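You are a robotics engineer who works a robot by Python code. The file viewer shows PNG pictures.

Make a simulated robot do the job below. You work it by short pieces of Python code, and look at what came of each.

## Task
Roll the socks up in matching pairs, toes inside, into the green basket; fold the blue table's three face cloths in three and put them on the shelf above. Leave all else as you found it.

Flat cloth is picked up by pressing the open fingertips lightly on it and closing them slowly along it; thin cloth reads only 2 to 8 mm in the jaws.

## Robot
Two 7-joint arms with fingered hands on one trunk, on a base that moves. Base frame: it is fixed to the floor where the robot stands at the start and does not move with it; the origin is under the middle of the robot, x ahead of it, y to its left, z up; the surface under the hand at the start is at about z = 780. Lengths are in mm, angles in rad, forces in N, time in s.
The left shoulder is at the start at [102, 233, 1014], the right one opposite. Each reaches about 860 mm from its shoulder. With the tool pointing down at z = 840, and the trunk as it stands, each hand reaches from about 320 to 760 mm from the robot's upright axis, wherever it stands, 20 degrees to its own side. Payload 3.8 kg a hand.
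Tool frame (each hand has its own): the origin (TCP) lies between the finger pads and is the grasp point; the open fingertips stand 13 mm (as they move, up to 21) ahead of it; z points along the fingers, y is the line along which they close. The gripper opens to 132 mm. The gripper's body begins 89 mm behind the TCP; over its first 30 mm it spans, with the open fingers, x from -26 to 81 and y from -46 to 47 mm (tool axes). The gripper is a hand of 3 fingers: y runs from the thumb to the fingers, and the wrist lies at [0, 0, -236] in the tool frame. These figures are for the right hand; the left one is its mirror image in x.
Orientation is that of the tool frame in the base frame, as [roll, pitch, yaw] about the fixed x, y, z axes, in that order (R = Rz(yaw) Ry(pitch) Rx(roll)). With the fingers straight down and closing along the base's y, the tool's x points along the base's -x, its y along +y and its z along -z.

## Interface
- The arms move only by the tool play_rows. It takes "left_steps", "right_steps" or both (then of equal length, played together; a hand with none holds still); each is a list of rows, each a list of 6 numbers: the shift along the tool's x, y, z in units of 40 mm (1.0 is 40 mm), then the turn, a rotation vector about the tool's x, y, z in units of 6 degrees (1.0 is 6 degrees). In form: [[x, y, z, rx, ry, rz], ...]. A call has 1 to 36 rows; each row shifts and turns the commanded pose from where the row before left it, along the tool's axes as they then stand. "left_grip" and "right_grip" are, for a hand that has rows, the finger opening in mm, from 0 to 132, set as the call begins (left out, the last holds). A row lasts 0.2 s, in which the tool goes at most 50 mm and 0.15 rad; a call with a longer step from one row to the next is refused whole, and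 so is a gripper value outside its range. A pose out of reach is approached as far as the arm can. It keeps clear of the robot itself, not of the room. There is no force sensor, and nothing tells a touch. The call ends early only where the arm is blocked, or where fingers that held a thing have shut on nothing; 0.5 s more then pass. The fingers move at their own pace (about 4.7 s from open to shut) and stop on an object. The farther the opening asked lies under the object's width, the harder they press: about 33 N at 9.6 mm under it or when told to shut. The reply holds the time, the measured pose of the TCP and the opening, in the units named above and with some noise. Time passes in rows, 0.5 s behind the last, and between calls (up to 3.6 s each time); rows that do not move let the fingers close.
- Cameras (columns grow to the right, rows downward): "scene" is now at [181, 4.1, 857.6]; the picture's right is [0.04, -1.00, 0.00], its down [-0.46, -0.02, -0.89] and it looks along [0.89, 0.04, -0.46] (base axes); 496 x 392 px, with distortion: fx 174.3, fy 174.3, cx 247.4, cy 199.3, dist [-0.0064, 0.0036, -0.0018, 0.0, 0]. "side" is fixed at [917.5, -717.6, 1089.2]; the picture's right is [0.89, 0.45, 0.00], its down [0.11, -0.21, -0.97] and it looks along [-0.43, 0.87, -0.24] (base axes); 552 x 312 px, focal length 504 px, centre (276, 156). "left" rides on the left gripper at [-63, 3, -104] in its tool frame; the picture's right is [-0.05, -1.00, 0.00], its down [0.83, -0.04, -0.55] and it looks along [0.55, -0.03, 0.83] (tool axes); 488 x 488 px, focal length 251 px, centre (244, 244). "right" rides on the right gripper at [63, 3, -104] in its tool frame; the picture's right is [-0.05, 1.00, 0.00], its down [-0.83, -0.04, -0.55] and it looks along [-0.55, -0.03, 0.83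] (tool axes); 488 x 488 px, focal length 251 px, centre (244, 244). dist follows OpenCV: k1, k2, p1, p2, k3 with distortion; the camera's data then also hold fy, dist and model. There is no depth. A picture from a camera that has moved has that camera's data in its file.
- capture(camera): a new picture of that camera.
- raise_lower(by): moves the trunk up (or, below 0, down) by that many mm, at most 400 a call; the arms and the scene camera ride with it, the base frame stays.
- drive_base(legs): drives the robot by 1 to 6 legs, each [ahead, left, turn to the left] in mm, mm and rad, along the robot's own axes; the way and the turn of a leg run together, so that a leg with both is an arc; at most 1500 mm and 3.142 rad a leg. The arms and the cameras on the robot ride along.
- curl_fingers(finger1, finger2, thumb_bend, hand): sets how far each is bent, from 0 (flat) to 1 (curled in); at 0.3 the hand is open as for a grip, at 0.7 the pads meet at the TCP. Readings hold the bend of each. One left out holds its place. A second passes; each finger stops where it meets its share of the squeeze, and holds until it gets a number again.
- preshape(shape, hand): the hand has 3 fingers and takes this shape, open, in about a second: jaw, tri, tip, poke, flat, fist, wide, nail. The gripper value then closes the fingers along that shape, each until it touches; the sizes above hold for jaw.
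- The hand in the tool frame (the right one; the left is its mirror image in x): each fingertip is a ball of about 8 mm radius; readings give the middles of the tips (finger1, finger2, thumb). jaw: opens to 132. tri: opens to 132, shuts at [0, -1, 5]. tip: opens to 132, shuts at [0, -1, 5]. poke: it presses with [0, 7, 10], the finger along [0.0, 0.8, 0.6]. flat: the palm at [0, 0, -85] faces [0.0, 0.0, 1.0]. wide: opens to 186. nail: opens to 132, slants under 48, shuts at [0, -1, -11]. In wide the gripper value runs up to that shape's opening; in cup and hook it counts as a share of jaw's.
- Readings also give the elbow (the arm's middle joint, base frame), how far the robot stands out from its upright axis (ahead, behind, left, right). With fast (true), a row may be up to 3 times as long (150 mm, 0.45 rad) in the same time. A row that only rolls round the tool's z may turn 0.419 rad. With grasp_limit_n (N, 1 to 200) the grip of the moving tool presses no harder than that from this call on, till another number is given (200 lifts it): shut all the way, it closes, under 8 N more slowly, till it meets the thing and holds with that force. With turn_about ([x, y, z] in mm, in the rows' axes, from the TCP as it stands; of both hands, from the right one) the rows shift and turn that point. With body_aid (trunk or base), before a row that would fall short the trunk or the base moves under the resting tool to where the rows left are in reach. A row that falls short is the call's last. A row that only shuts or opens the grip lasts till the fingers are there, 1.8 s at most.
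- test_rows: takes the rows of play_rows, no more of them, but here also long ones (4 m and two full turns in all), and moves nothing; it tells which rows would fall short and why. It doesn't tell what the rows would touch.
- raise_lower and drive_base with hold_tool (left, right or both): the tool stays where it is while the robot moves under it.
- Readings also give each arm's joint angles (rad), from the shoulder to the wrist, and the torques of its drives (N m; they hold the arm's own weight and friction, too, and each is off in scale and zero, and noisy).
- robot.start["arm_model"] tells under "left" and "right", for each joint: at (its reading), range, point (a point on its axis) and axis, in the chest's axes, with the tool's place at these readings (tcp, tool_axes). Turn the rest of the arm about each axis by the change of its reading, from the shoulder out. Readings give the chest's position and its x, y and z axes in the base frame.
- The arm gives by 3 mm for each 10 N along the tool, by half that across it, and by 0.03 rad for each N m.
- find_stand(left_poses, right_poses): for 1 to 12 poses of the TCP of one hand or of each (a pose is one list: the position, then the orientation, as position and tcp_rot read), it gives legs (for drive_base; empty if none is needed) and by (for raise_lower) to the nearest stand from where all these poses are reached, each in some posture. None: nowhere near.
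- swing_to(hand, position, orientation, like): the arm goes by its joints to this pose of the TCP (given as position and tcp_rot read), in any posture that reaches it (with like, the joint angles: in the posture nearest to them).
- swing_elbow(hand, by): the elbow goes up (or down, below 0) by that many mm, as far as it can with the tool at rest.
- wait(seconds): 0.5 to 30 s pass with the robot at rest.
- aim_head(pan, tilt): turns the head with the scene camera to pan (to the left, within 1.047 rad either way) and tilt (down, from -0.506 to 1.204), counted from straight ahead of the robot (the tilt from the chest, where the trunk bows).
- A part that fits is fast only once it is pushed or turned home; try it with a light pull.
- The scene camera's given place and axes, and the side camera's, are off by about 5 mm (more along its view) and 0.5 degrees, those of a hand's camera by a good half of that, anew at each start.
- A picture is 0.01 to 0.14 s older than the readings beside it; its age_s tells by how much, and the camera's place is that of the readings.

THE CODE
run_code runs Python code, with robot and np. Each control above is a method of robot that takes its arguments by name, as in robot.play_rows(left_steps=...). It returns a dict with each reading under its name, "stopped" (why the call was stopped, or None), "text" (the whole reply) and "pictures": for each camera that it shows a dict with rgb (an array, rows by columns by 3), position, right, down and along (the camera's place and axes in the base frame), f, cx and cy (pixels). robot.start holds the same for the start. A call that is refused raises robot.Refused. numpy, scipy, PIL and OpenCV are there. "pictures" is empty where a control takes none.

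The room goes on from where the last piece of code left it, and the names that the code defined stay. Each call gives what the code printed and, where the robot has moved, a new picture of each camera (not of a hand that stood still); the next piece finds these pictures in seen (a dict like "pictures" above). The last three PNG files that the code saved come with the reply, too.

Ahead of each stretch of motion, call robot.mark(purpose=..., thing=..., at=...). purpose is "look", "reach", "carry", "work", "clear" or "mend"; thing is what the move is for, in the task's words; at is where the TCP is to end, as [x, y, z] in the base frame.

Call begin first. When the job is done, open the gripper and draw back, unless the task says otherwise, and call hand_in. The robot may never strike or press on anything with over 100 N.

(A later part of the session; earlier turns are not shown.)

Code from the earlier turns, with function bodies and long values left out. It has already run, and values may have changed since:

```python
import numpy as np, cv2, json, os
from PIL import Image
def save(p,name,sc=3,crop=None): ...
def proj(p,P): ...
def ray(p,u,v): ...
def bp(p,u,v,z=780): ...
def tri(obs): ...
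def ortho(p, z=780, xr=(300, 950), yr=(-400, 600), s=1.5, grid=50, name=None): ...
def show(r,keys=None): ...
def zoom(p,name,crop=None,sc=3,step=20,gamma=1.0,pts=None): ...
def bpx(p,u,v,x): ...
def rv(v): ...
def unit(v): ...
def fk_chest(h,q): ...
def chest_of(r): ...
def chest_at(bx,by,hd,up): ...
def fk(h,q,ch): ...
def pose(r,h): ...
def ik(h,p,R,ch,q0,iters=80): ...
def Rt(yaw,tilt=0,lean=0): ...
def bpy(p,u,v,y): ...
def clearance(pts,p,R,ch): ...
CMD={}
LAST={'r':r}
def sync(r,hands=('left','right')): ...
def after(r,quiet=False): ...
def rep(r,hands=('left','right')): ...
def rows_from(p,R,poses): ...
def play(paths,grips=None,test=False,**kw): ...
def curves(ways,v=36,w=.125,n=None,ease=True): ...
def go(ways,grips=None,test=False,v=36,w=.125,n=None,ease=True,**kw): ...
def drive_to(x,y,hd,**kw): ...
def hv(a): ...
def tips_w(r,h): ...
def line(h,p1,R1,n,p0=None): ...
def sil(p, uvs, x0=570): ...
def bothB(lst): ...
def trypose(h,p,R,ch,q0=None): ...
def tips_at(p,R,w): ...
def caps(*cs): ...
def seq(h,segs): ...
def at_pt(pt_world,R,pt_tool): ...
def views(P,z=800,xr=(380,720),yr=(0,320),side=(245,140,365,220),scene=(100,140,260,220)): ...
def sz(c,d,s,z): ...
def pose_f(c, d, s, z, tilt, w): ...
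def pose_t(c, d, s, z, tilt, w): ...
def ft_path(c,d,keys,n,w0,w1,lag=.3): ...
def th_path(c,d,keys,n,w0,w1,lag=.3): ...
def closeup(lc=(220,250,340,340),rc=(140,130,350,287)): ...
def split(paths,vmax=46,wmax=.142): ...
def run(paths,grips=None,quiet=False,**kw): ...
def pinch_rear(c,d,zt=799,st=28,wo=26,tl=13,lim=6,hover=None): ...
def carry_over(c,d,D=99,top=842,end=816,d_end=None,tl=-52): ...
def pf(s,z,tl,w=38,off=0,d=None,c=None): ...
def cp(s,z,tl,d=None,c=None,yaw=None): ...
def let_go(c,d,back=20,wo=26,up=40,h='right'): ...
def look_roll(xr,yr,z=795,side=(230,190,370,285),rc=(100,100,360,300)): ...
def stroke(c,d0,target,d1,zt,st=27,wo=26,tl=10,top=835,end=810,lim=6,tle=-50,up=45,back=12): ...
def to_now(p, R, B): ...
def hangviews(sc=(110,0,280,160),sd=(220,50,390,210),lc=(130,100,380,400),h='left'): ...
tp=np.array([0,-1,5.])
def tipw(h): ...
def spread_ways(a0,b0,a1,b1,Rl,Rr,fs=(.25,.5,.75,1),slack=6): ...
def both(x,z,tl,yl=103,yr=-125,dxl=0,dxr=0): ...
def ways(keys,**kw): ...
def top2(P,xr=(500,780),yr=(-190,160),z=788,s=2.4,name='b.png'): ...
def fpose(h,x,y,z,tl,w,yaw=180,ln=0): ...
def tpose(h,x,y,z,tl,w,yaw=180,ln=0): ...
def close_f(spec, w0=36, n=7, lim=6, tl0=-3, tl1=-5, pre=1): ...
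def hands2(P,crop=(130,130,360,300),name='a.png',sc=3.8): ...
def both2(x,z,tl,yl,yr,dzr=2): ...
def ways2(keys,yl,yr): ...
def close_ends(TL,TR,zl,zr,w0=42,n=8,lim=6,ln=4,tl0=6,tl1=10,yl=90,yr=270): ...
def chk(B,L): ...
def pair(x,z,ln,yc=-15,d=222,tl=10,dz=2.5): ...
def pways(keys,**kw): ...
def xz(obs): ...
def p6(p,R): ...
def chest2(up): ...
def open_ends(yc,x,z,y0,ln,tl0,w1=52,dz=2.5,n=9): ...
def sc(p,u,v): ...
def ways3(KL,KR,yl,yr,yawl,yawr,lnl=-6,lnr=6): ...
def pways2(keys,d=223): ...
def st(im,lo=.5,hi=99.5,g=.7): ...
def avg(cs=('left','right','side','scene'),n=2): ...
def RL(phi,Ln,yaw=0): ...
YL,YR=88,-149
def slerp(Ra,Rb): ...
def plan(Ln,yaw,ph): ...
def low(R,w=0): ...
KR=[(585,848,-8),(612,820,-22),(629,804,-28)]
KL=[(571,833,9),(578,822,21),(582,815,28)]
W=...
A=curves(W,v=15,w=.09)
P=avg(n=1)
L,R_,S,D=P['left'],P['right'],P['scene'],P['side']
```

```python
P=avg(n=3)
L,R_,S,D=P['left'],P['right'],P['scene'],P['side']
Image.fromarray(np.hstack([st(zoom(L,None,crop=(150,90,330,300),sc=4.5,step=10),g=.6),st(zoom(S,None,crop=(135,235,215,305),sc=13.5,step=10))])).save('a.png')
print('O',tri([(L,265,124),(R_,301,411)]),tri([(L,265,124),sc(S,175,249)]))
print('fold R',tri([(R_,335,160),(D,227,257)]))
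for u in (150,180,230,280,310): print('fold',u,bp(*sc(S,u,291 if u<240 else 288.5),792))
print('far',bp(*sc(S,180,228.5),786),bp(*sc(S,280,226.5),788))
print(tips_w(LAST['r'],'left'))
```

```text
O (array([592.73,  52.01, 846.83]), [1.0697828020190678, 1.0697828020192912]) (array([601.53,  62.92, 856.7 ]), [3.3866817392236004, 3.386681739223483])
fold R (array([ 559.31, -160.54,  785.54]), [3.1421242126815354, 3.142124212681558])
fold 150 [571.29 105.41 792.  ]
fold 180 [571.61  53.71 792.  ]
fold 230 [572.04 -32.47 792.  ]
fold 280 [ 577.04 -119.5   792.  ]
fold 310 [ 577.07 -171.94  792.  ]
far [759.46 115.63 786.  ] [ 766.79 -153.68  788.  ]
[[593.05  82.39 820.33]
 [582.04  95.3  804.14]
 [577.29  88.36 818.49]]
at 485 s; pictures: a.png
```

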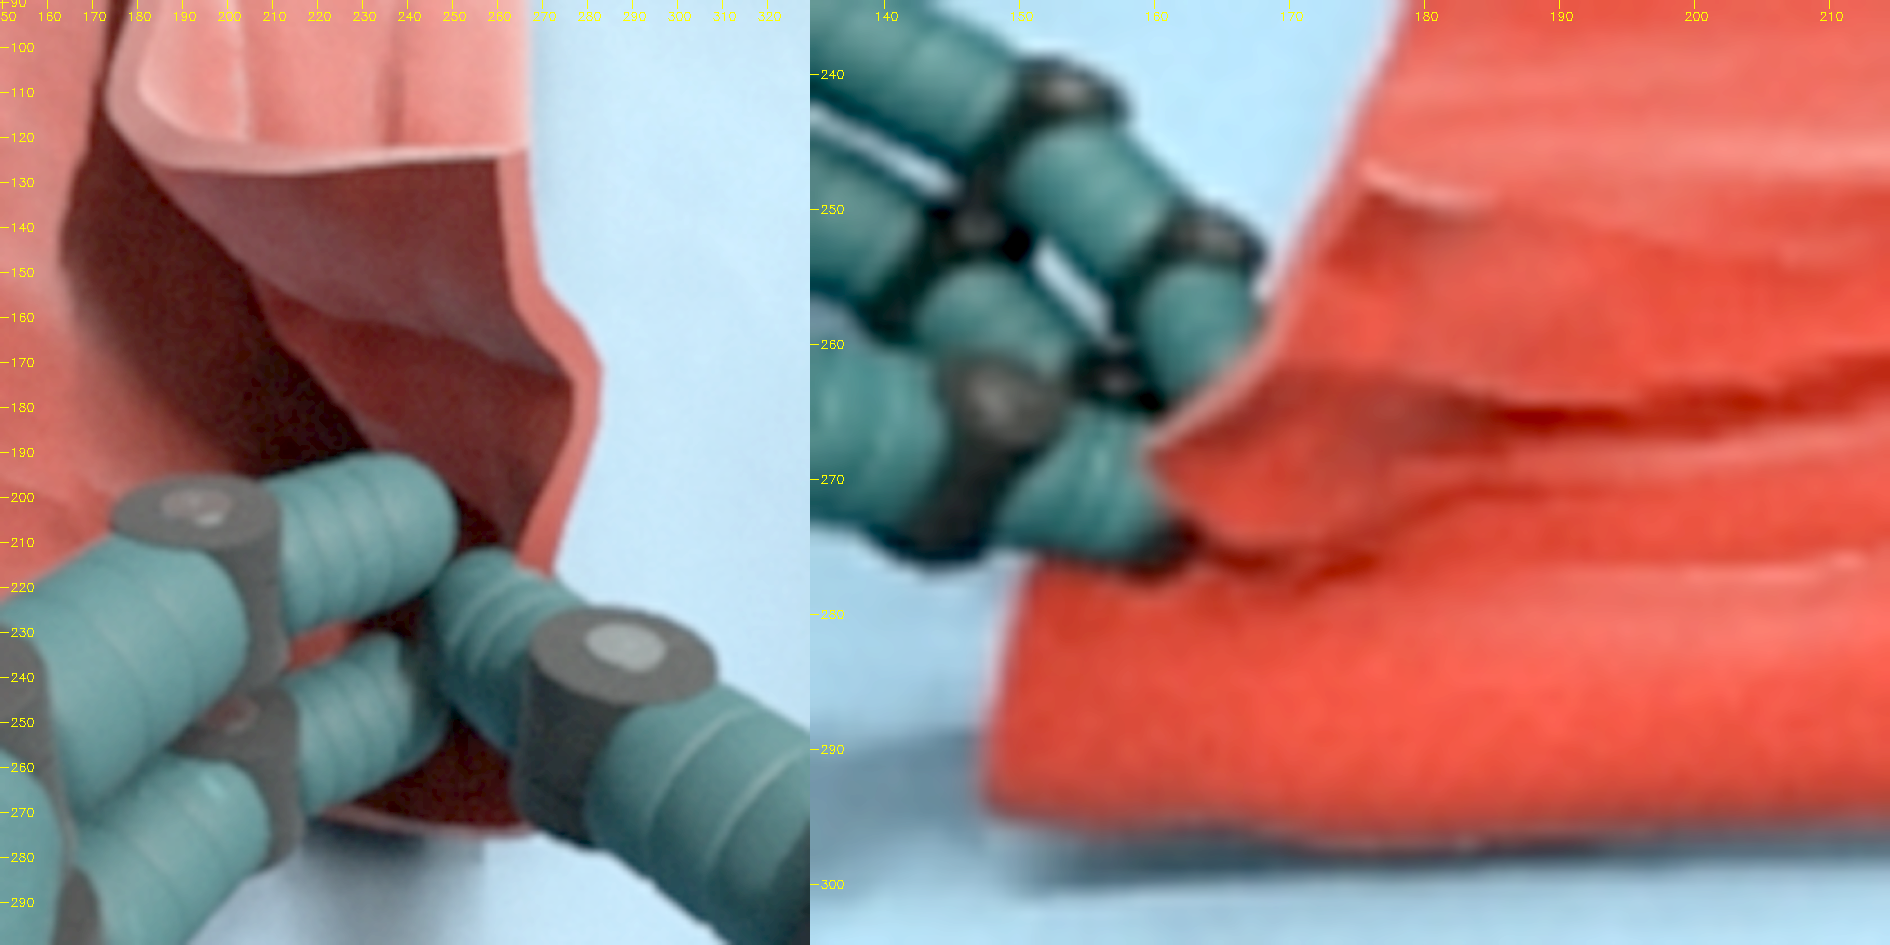

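```python
robot.mark(purpose='clear',thing='red face cloth',at=[600,135,850])
W={'left':[at_pt([588,112,824],RL(26,54,3),tp),at_pt([600,132,845],RL(16,38,3),tp)]}
A=curves(W,v=16,w=.11);print(len(A['left']))
r=run(A,{'left':36})
P=avg(n=2)
L,R_,S,D=P['left'],P['right'],P['scene'],P['side']
Image.fromarray(np.hstack([st(zoom(L,None,crop=(60,0,360,300),sc=3,step=20),g=.6),st(zoom(S,None,crop=(125,210,225,310),sc=9,step=10))])).save('a.png')
```

```text
7
left t 486.9 pos [602.8 136.6 849.5] err [0.91 1.47 0.94] rot [-0.18 -0.09 -0.13] w 35.5 tips [[-11.9, 24.7, 5.5], [12.7, 25.9, 4.6], [0.1, -26.5, 3.9]] 
    q [1.014, 1.129, -1.122, 1.553, -1.044, 1.145, -2.616] tq [12.5, 7.1, 7.08, 0.56, 0.5, -0.06, 0.01] elb [398.8, 427.0, 1116.0]
at 487 s; pictures: scene, left, side, a.png
```

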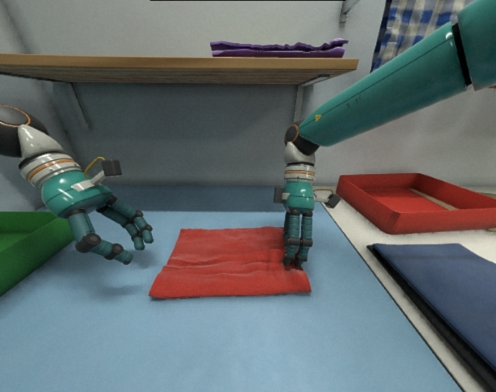

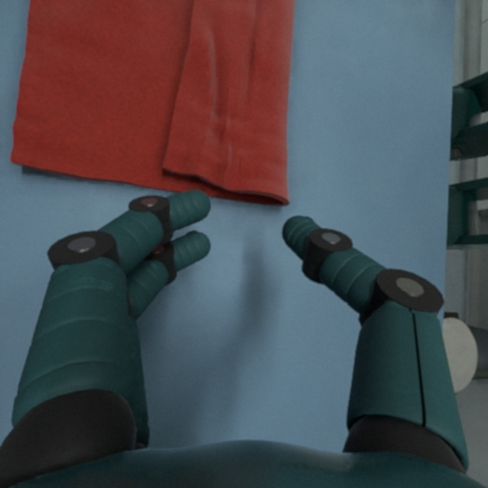

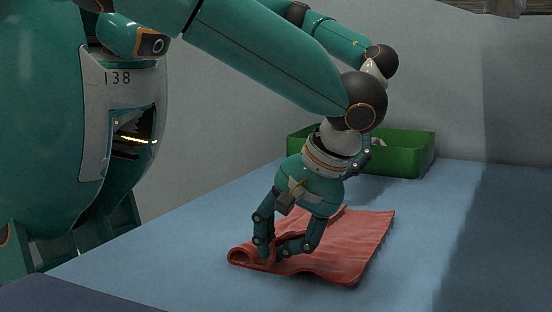

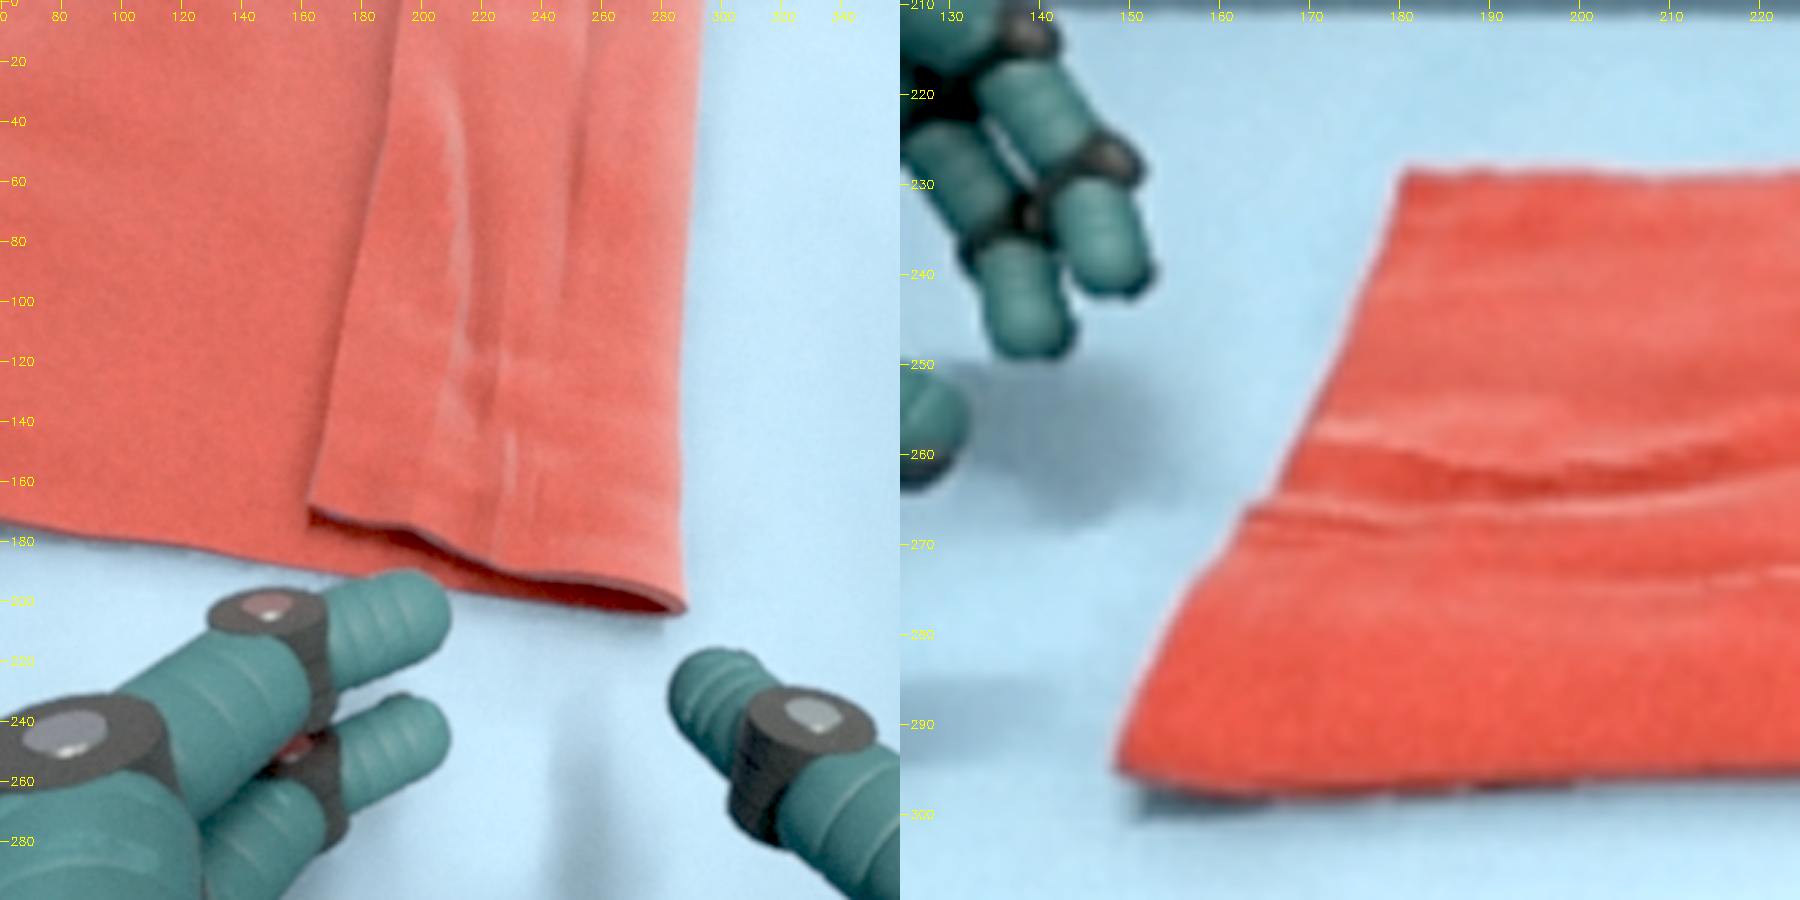

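```python
print('far',bp(L,11,161,786),bp(L,11,161,789),'flap',bp(L,163,170,790),'fold',bp(L,288,202,790),'mid hem',bp(L,192,20,793),'mid fold',bp(L,293,20,792))
print('R fold',bp(R_,335,160,792),'R corner',tri([(R_,223,182),(D,276,255)]))
print(tips_w(LAST['r'],'right'))
```

```text
far [730.08 104.91 786.  ] [728.55 105.68 789.  ] flap [645.65  93.94 790.  ] fold [550.71  99.92 790.  ] mid hem [638.92 -15.91 793.  ] mid fold [561.19 -49.   792.  ]
R fold [ 562.21 -162.96  792.  ] R corner (array([ 643.55, -173.97,  809.2 ]), [1.7918955608528095, 1.7918955608527716])
[[ 620.24 -158.15  805.61]
 [ 622.07 -133.16  807.02]
 [ 634.03 -145.1   800.1 ]]
at 487 s; pictures: none, as the robot has not moved
```

```python
robot.mark(purpose='work',thing='red face cloth',at=[540,72,808])
W={'left':[fpose('left',596,100,828,15,36,3,18),fpose('left',582,74,812,14,36,3,3),fpose('left',580,72,798,14,36,3,1)]}
A=curves(W,v=16,w=.13);n=len(A['left']);print(n)
A['left']+=[fpose('left',580-d,72,798,14,36,3,1) for d in (3,8,13,16)]
pr,Rr=CMD['right']
A['right']=[(pr,Rr)]*n+[(pr+[d,-d*.2,0],Rr) for d in (1.5,4,6.5,8)]
r=run(A)
P=avg(n=2)
L,R_,S,D=P['left'],P['right'],P['scene'],P['side']
Image.fromarray(np.hstack([st(zoom(L,None,sc=1.9,step=20),g=.6),st(zoom(R_,None,sc=1.9,step=20),g=.6)])).save('a.png')
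top2(P,xr=(500,820),yr=(-210,150),z=790,s=2.4)
print(tips_w(r,'left'))
```

```text
8
left t 489.7 pos [540.6  71.7 809.8] err [0.52 0.86 0.37] rot [ 0.01  0.04 -0.05] w 35.5 tips [[-12.5, 25.8, 4.9], [12.7, 25.9, 4.6], [0.1, -26.5, 3.9]] 
    q [1.326, 0.843, -1.466, 1.782, -1.552, 1.326, -1.908] tq [14.12, 4.55, 6.64, 0.76, 0.2, 0.03, -0.04] elb [480.0, 337.1, 1133.9]
right t 489.7 pos [ 639.3 -147.7  808.4] err [ 0.82  0.43 -0.45] rot [-0.12 -0.16 -0.21] w 0.0 tips [[12.2, 9.3, 6.4], [-12.8, 7.1, 6.8], [-0.2, -6.1, 6.0]] 
    q [1.574, 0.436, -1.885, 0.859, -0.81, 1.408, 0.501] tq [17.47, 4.35, 4.08, -1.12, 0.18, 0.41, -0.06] elb [526.0, -311.0, 1153.0]
[[565.13  60.41 799.  ]
 [563.86  85.58 798.86]
 [513.98  70.32 812.43]]
at 490 s; pictures: scene, right, left, side, a.png, b.png
```

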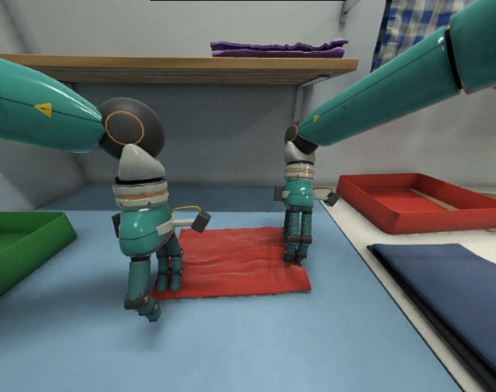

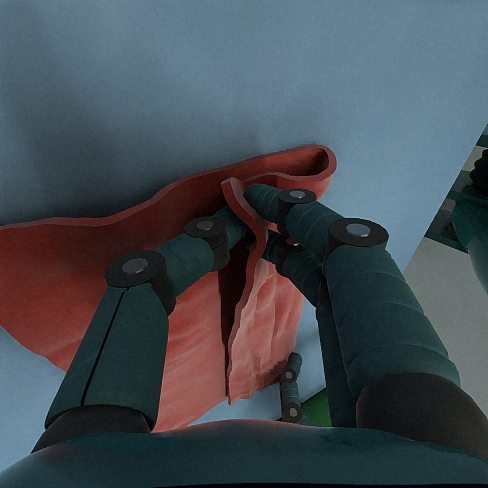

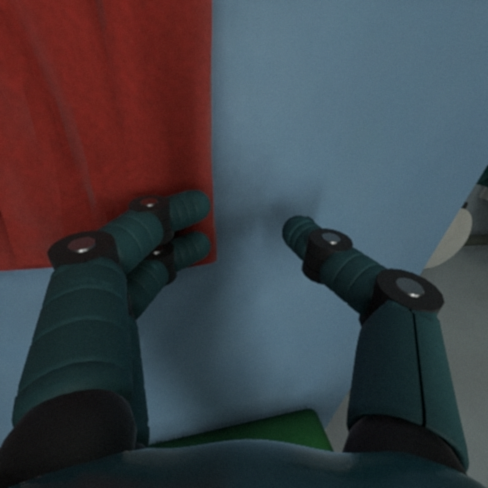

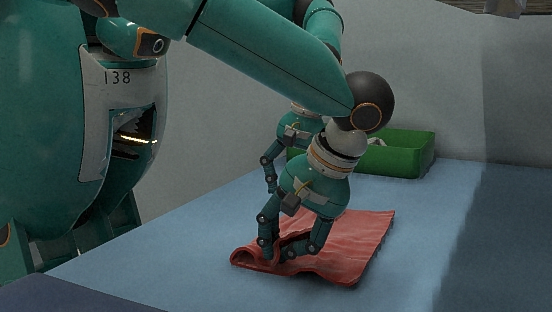

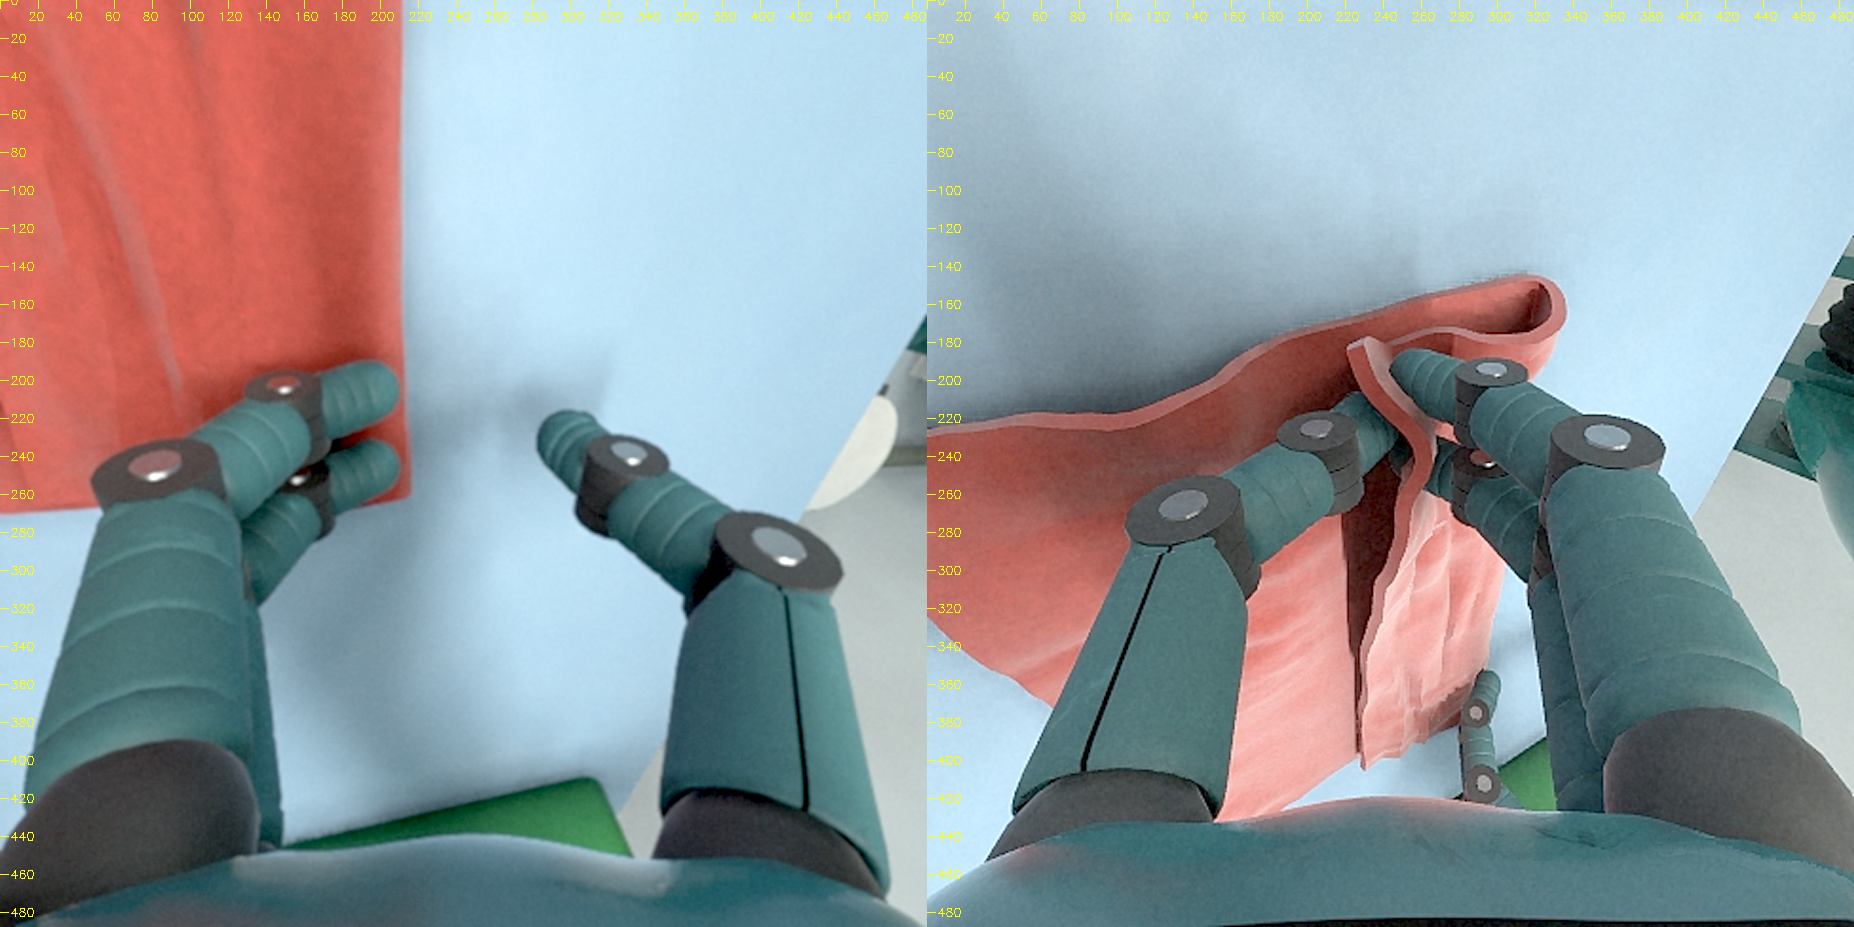

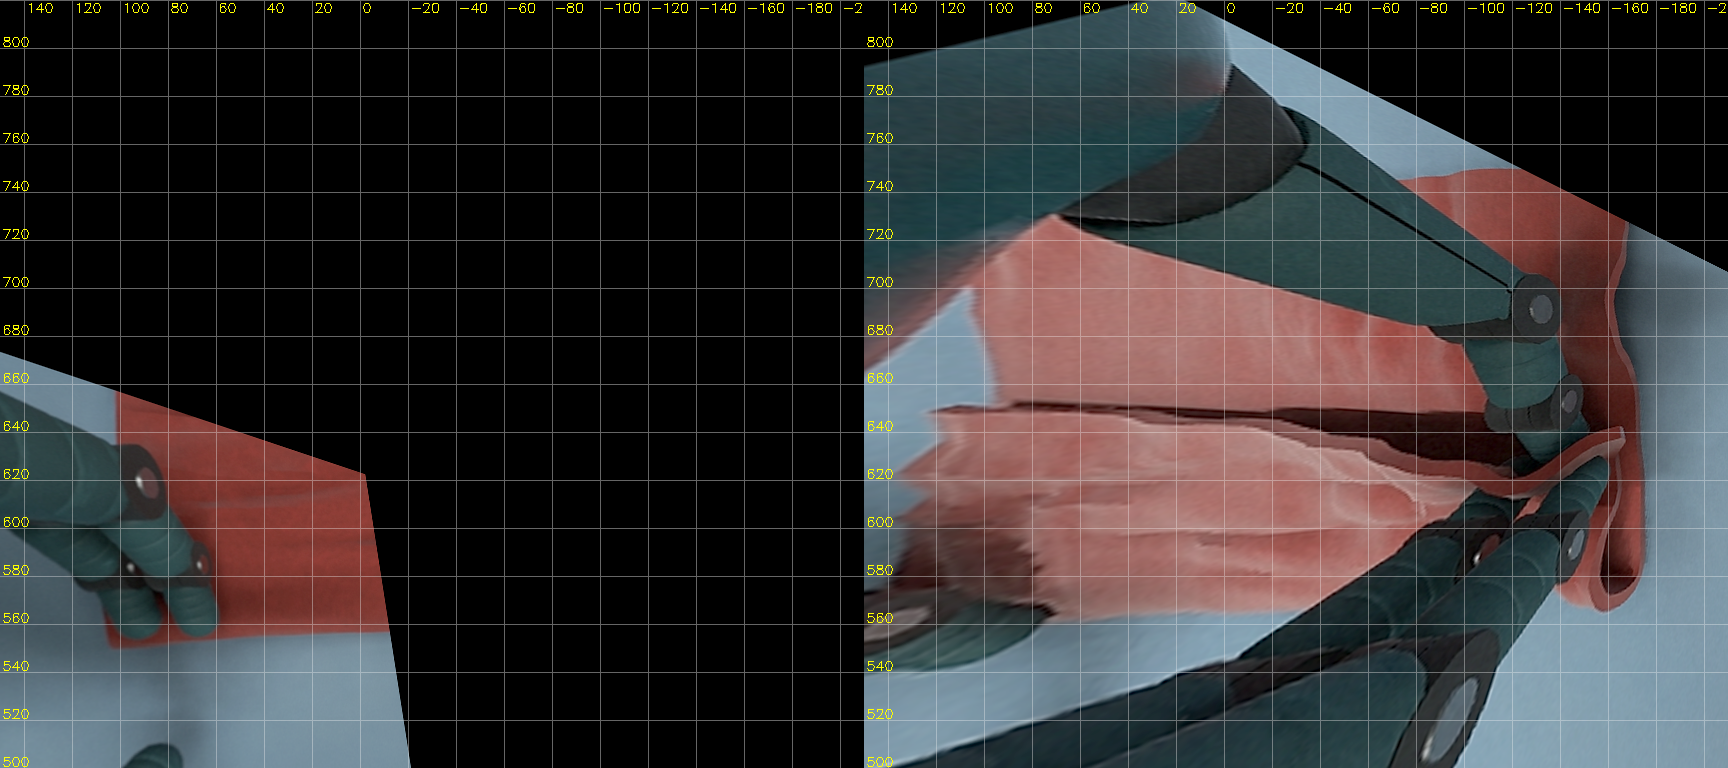

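```python
robot.mark(purpose='clear',thing='red face cloth',at=[680,-146,815])
print(tips_w(LAST['r'],'right'))
A={'right':[]}
for i in range(8):
    f=(i+1)/8;w=min(36,4+5.6*(i+1.2))
    A['right'].append(tpose('right',642+50*f,-147,801+7*f,-28+12*f,w,183,7-3*f))
B=curves({'left':[fpose('left',570,73,815,13,36,3,1),fpose('left',640,77,838,9,36,3,0),fpose('left',715,80,842,4,36,3,0)]},n=8)
A['left']=B['left']
r=run(A,{'right':36,'left':36},quiet=True)
robot.mark(purpose='reach',thing='red face cloth',at=[712,80,793])
W={'left':[tpose('left',688,80,832,1,36,3,0)],'right':[fpose('right',704,-143,835,-3,36,183,0)]}
r=run(curves(W,v=20,w=.1))
P=avg(n=2)
L,R_,S,D=P['left'],P['right'],P['scene'],P['side']
Image.fromarray(np.hstack([st(zoom(L,None,sc=1.9,step=20),g=.6),st(zoom(R_,None,sc=1.9,step=20),g=.6)])).save('a.png')
top2(P,xr=(520,820),yr=(-210,150),z=786,s=2.4)
zoom(D,'c.png',crop=(200,150,440,312),sc=5,gamma=.7)
```

```text
[[ 628.04 -159.65  805.81]
 [ 629.87 -134.66  807.22]
 [ 641.83 -146.6   800.3 ]]
left t 493.2 pos [715.8  82.4 835.9] err [0.77 0.98 0.17] rot [0.41 0.   0.12] w 35.5 tips [[-12.5, 25.8, 4.9], [12.7, 25.9, 4.6], [0.1, -26.5, 3.9]] 
    q [1.44, 0.672, -1.417, 1.223, -1.597, 1.335, -2.253] tq [16.96, 5.22, 6.24, 0.26, -0.12, -0.13, 0.05] elb [508.1, 278.1, 1146.9]
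right t 493.2 pos [ 731.7 -141.9  838.2] err [ 1.49 -0.27 -0.73] rot [-0.13 -0.13  0.31] w 36.0 tips [[11.7, 26.0, 4.7], [-11.6, 26.2, 5.4], [-0.3, -26.7, 4.3]] 
    q [1.733, 0.456, -1.96, 0.988, -1.047, 1.108, 0.67] tq [17.87, 4.35, 4.84, -1.92, 0.05, 0.16, -0.03] elb [528.9, -301.9, 1206.0]
at 493 s; pictures: scene, right, left, side, a.png, b.png, c.png
```

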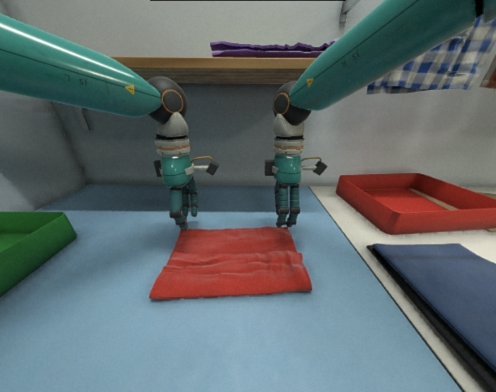

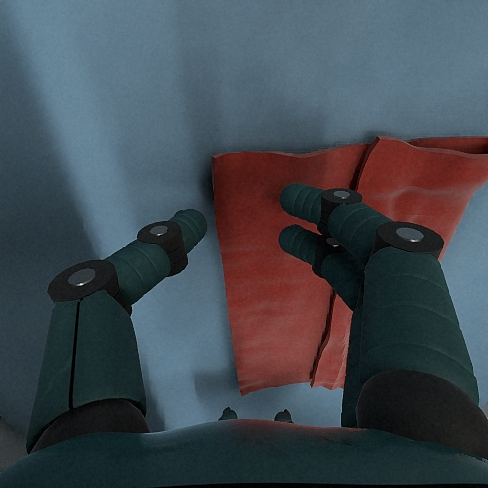

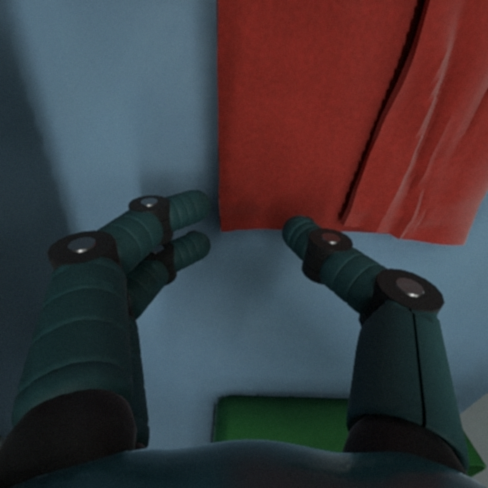

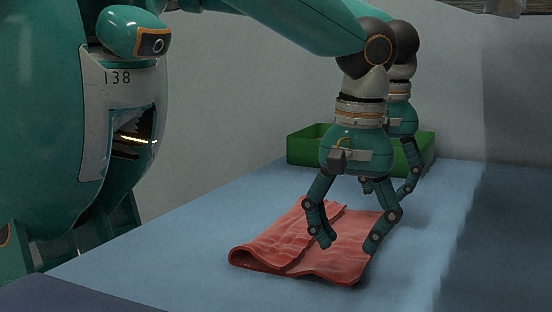

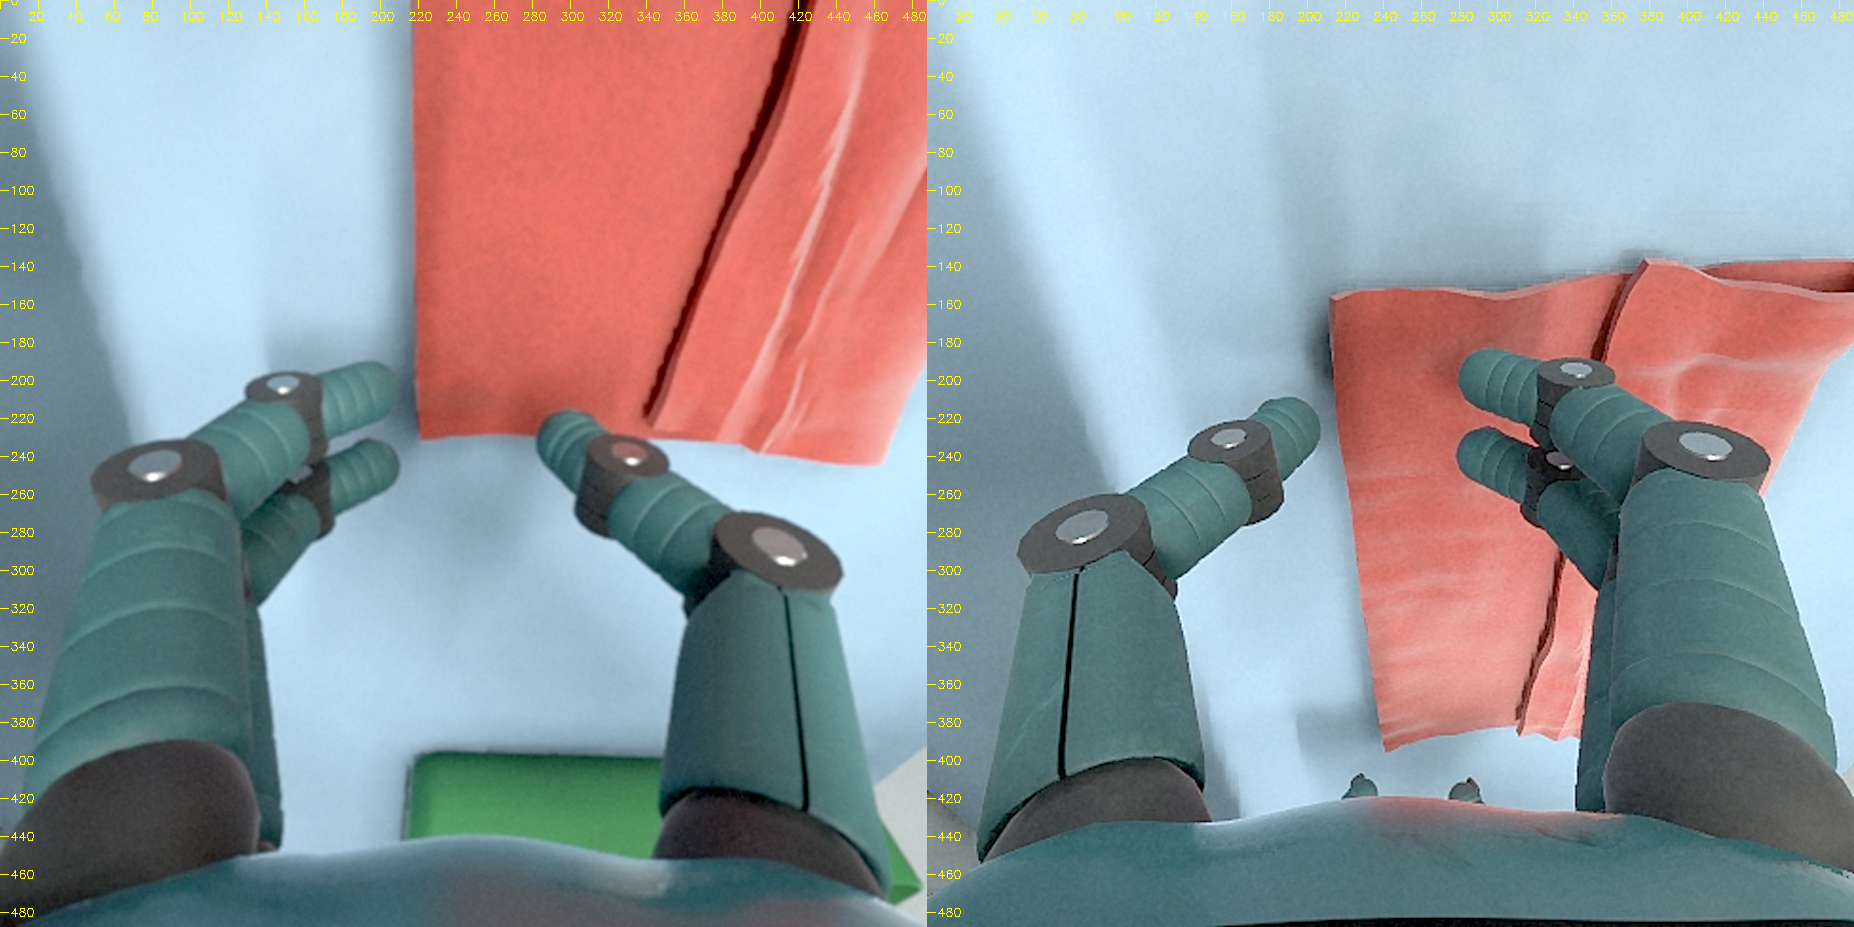

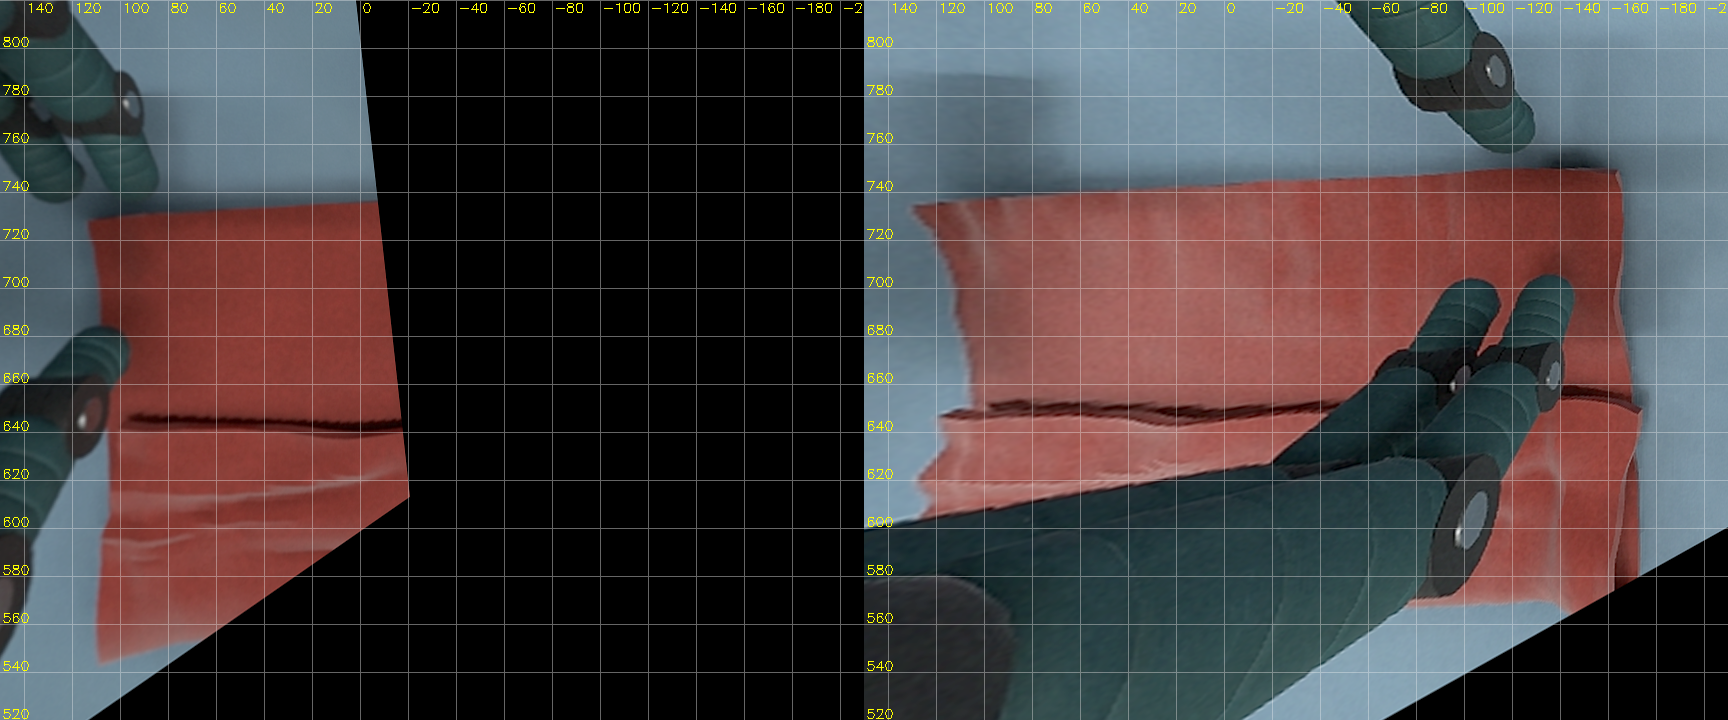

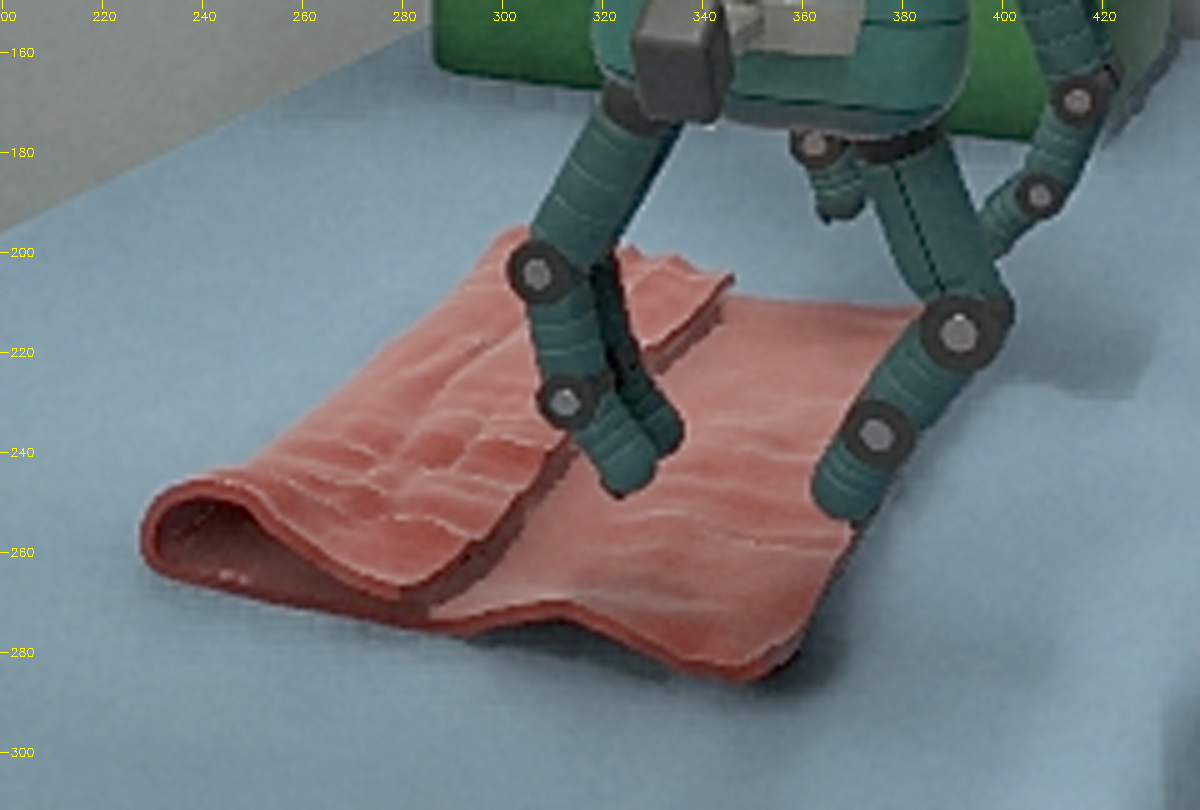

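```python
TLp=(688.5,82);FRp=(706,-141)
A={'left':[tpose('left',*TLp,787.5+d,1,36,3,0) for d in (36,23,11,4,0)],'right':[fpose('right',*FRp,790.5+d,-3,36,183,0) for d in (36,23,11,4,0)]}
r=run(A)
print(tips_w(r,'left'),tips_w(r,'right'))
P=avg(('left','right'),n=1)
hands2(P)
```

```text
left t 494.5 pos [716.1  84.  793.1] err [0.57 0.58 1.87] rot [0.41 0.   0.12] w 35.7 tips [[-12.5, 25.8, 4.9], [12.7, 25.9, 4.6], [0.1, -26.5, 3.9]] 
    q [1.379, 0.618, -1.44, 1.14, -1.627, 1.272, -2.292] tq [14.74, 3.89, 5.06, -0.32, -0.05, -0.07, -0.02] elb [506.2, 268.0, 1123.2]
right t 494.5 pos [ 733.6 -140.   797.3] err [ 1.39 -0.37  2.87] rot [-0.01 -0.25  0.42] w 36.6 tips [[11.7, 26.0, 4.7], [-11.6, 26.2, 5.4], [-0.3, -26.7, 4.3]] 
    q [1.648, 0.386, -1.962, 0.871, -1.061, 1.082, 0.632] tq [13.85, 3.21, 3.04, -0.98, -0.1, -0.06, -0.1] elb [527.0, -289.0, 1172.0]
[[742.37  72.8  787.57]
 [741.21  97.98 787.86]
 [689.54  82.77 789.85]] [[ 707.94 -152.85  793.93]
 [ 706.66 -129.58  793.33]
 [ 760.   -138.49  791.6 ]]
at 494 s; pictures: scene, right, left, side, a.png
```

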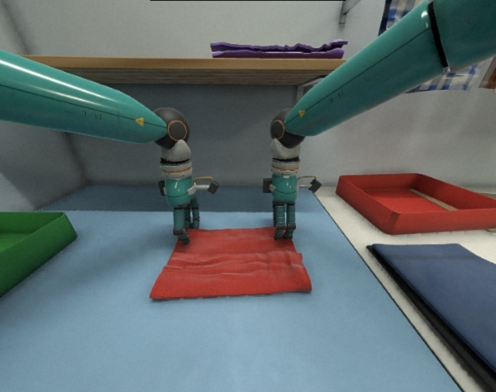

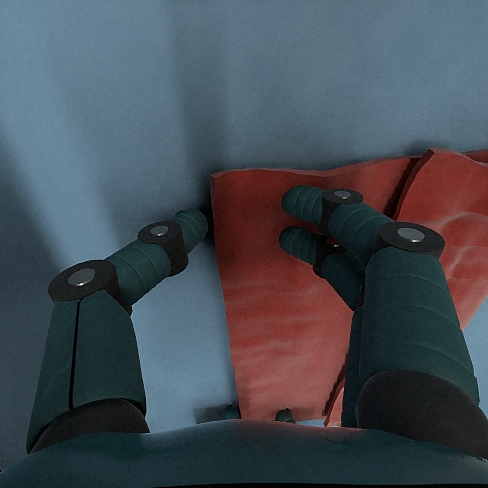

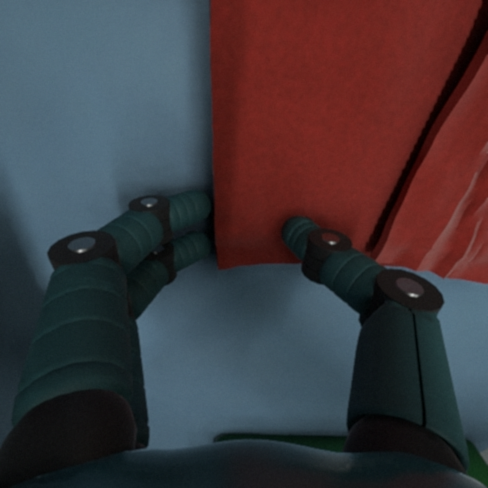

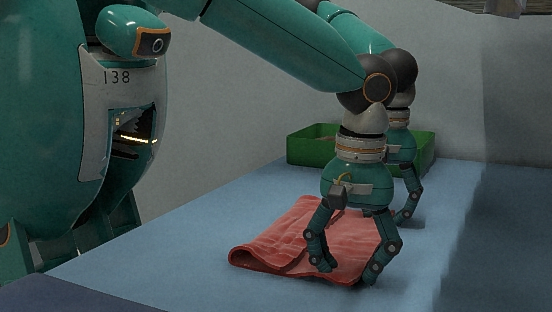

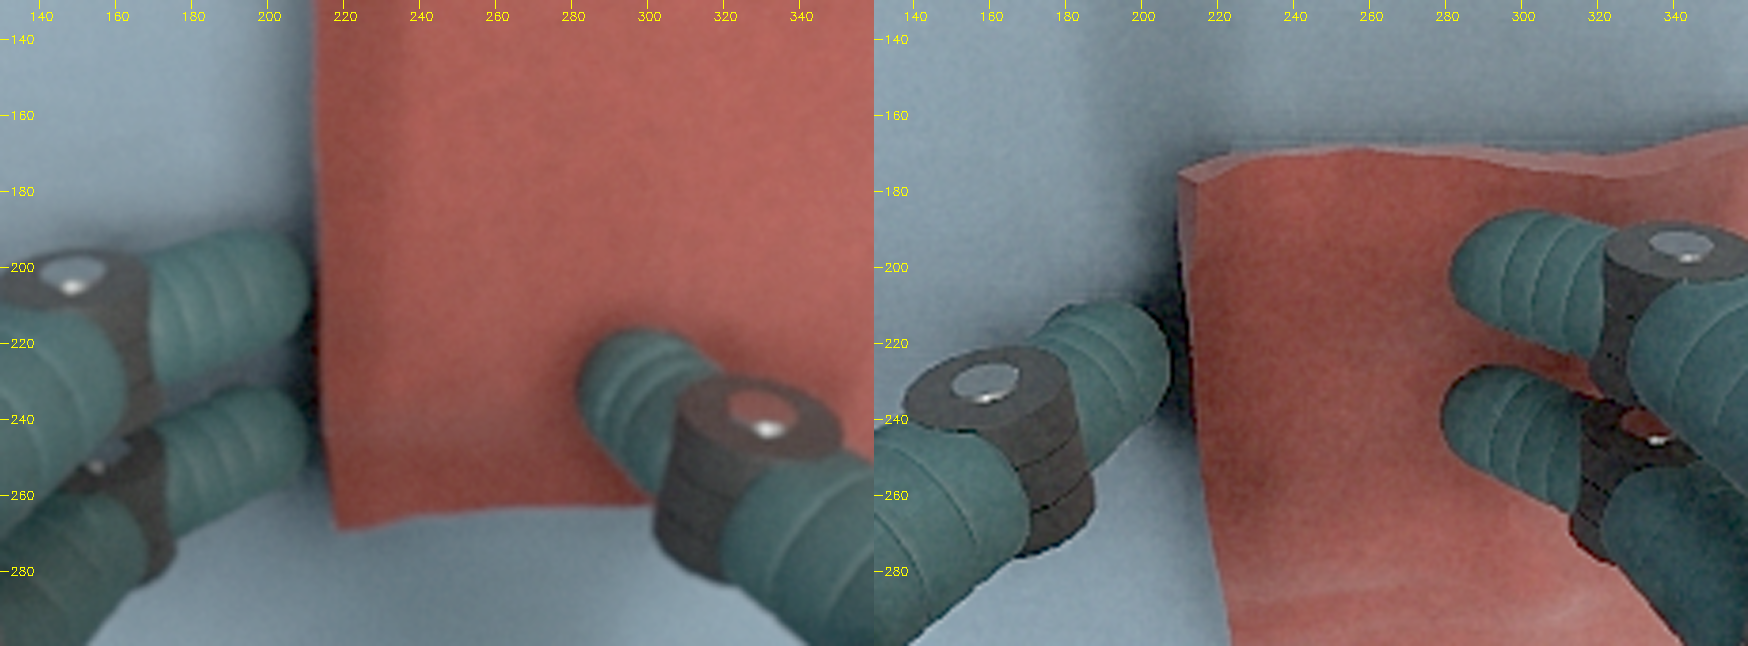

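```python
n=7;A={'left':[],'right':[]}
for i in range(n):
    w=max(0,36-5.6*(i+.6));f=(i+1)/n
    A['left'].append(tpose('left',*TLp,787.5,1+2*f,w,3,0));A['right'].append(fpose('right',*FRp,790.5,-3-2*f,w,183,0))
r=run(A,{'left':0,'right':0},grasp_limit_n=7)
print(tips_w(r,'left'),tips_w(r,'right'))
P=avg(('left','right','side'),n=1)
hands2(P)
zoom(P['side'],'c.png',crop=(200,150,440,312),sc=5,gamma=.7)
```

```text
left t 496.3 pos [698.9  82.6 794.1] err [1.21 0.12 2.88] rot [-0.33 -0.16  0.3 ] w 0.0 tips [[-11.9, 7.8, 6.6], [12.3, 6.4, 6.7], [0.4, -11.8, 5.2]] 
    q [1.374, 0.649, -1.44, 1.215, -1.62, 1.283, -2.251] tq [12.34, 3.77, 3.94, 0.12, 0.1, 0.17, -0.02] elb [504.1, 277.1, 1125.0]
right t 496.3 pos [ 716.4 -140.3  798.3] err [1.98 0.26 3.22] rot [ 0.21 -0.42  0.17] w 0.0 tips [[12.0, 8.0, 5.5], [-11.8, 8.1, 5.9], [-0.7, -12.2, 5.6]] 
    q [1.662, 0.421, -1.963, 0.96, -1.059, 1.079, 0.665] tq [14.24, 3.77, 2.78, -0.14, -0.03, -0.18, -0.01] elb [528.0, -297.9, 1178.9]
[[706.94  71.05 787.18]
 [704.39  95.15 787.07]
 [686.87  82.42 789.45]] [[ 708.56 -152.66  793.4 ]
 [ 707.27 -128.9   793.18]
 [ 728.04 -138.98  791.71]]
at 496 s; pictures: scene, right, left, side, a.png, c.png
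```

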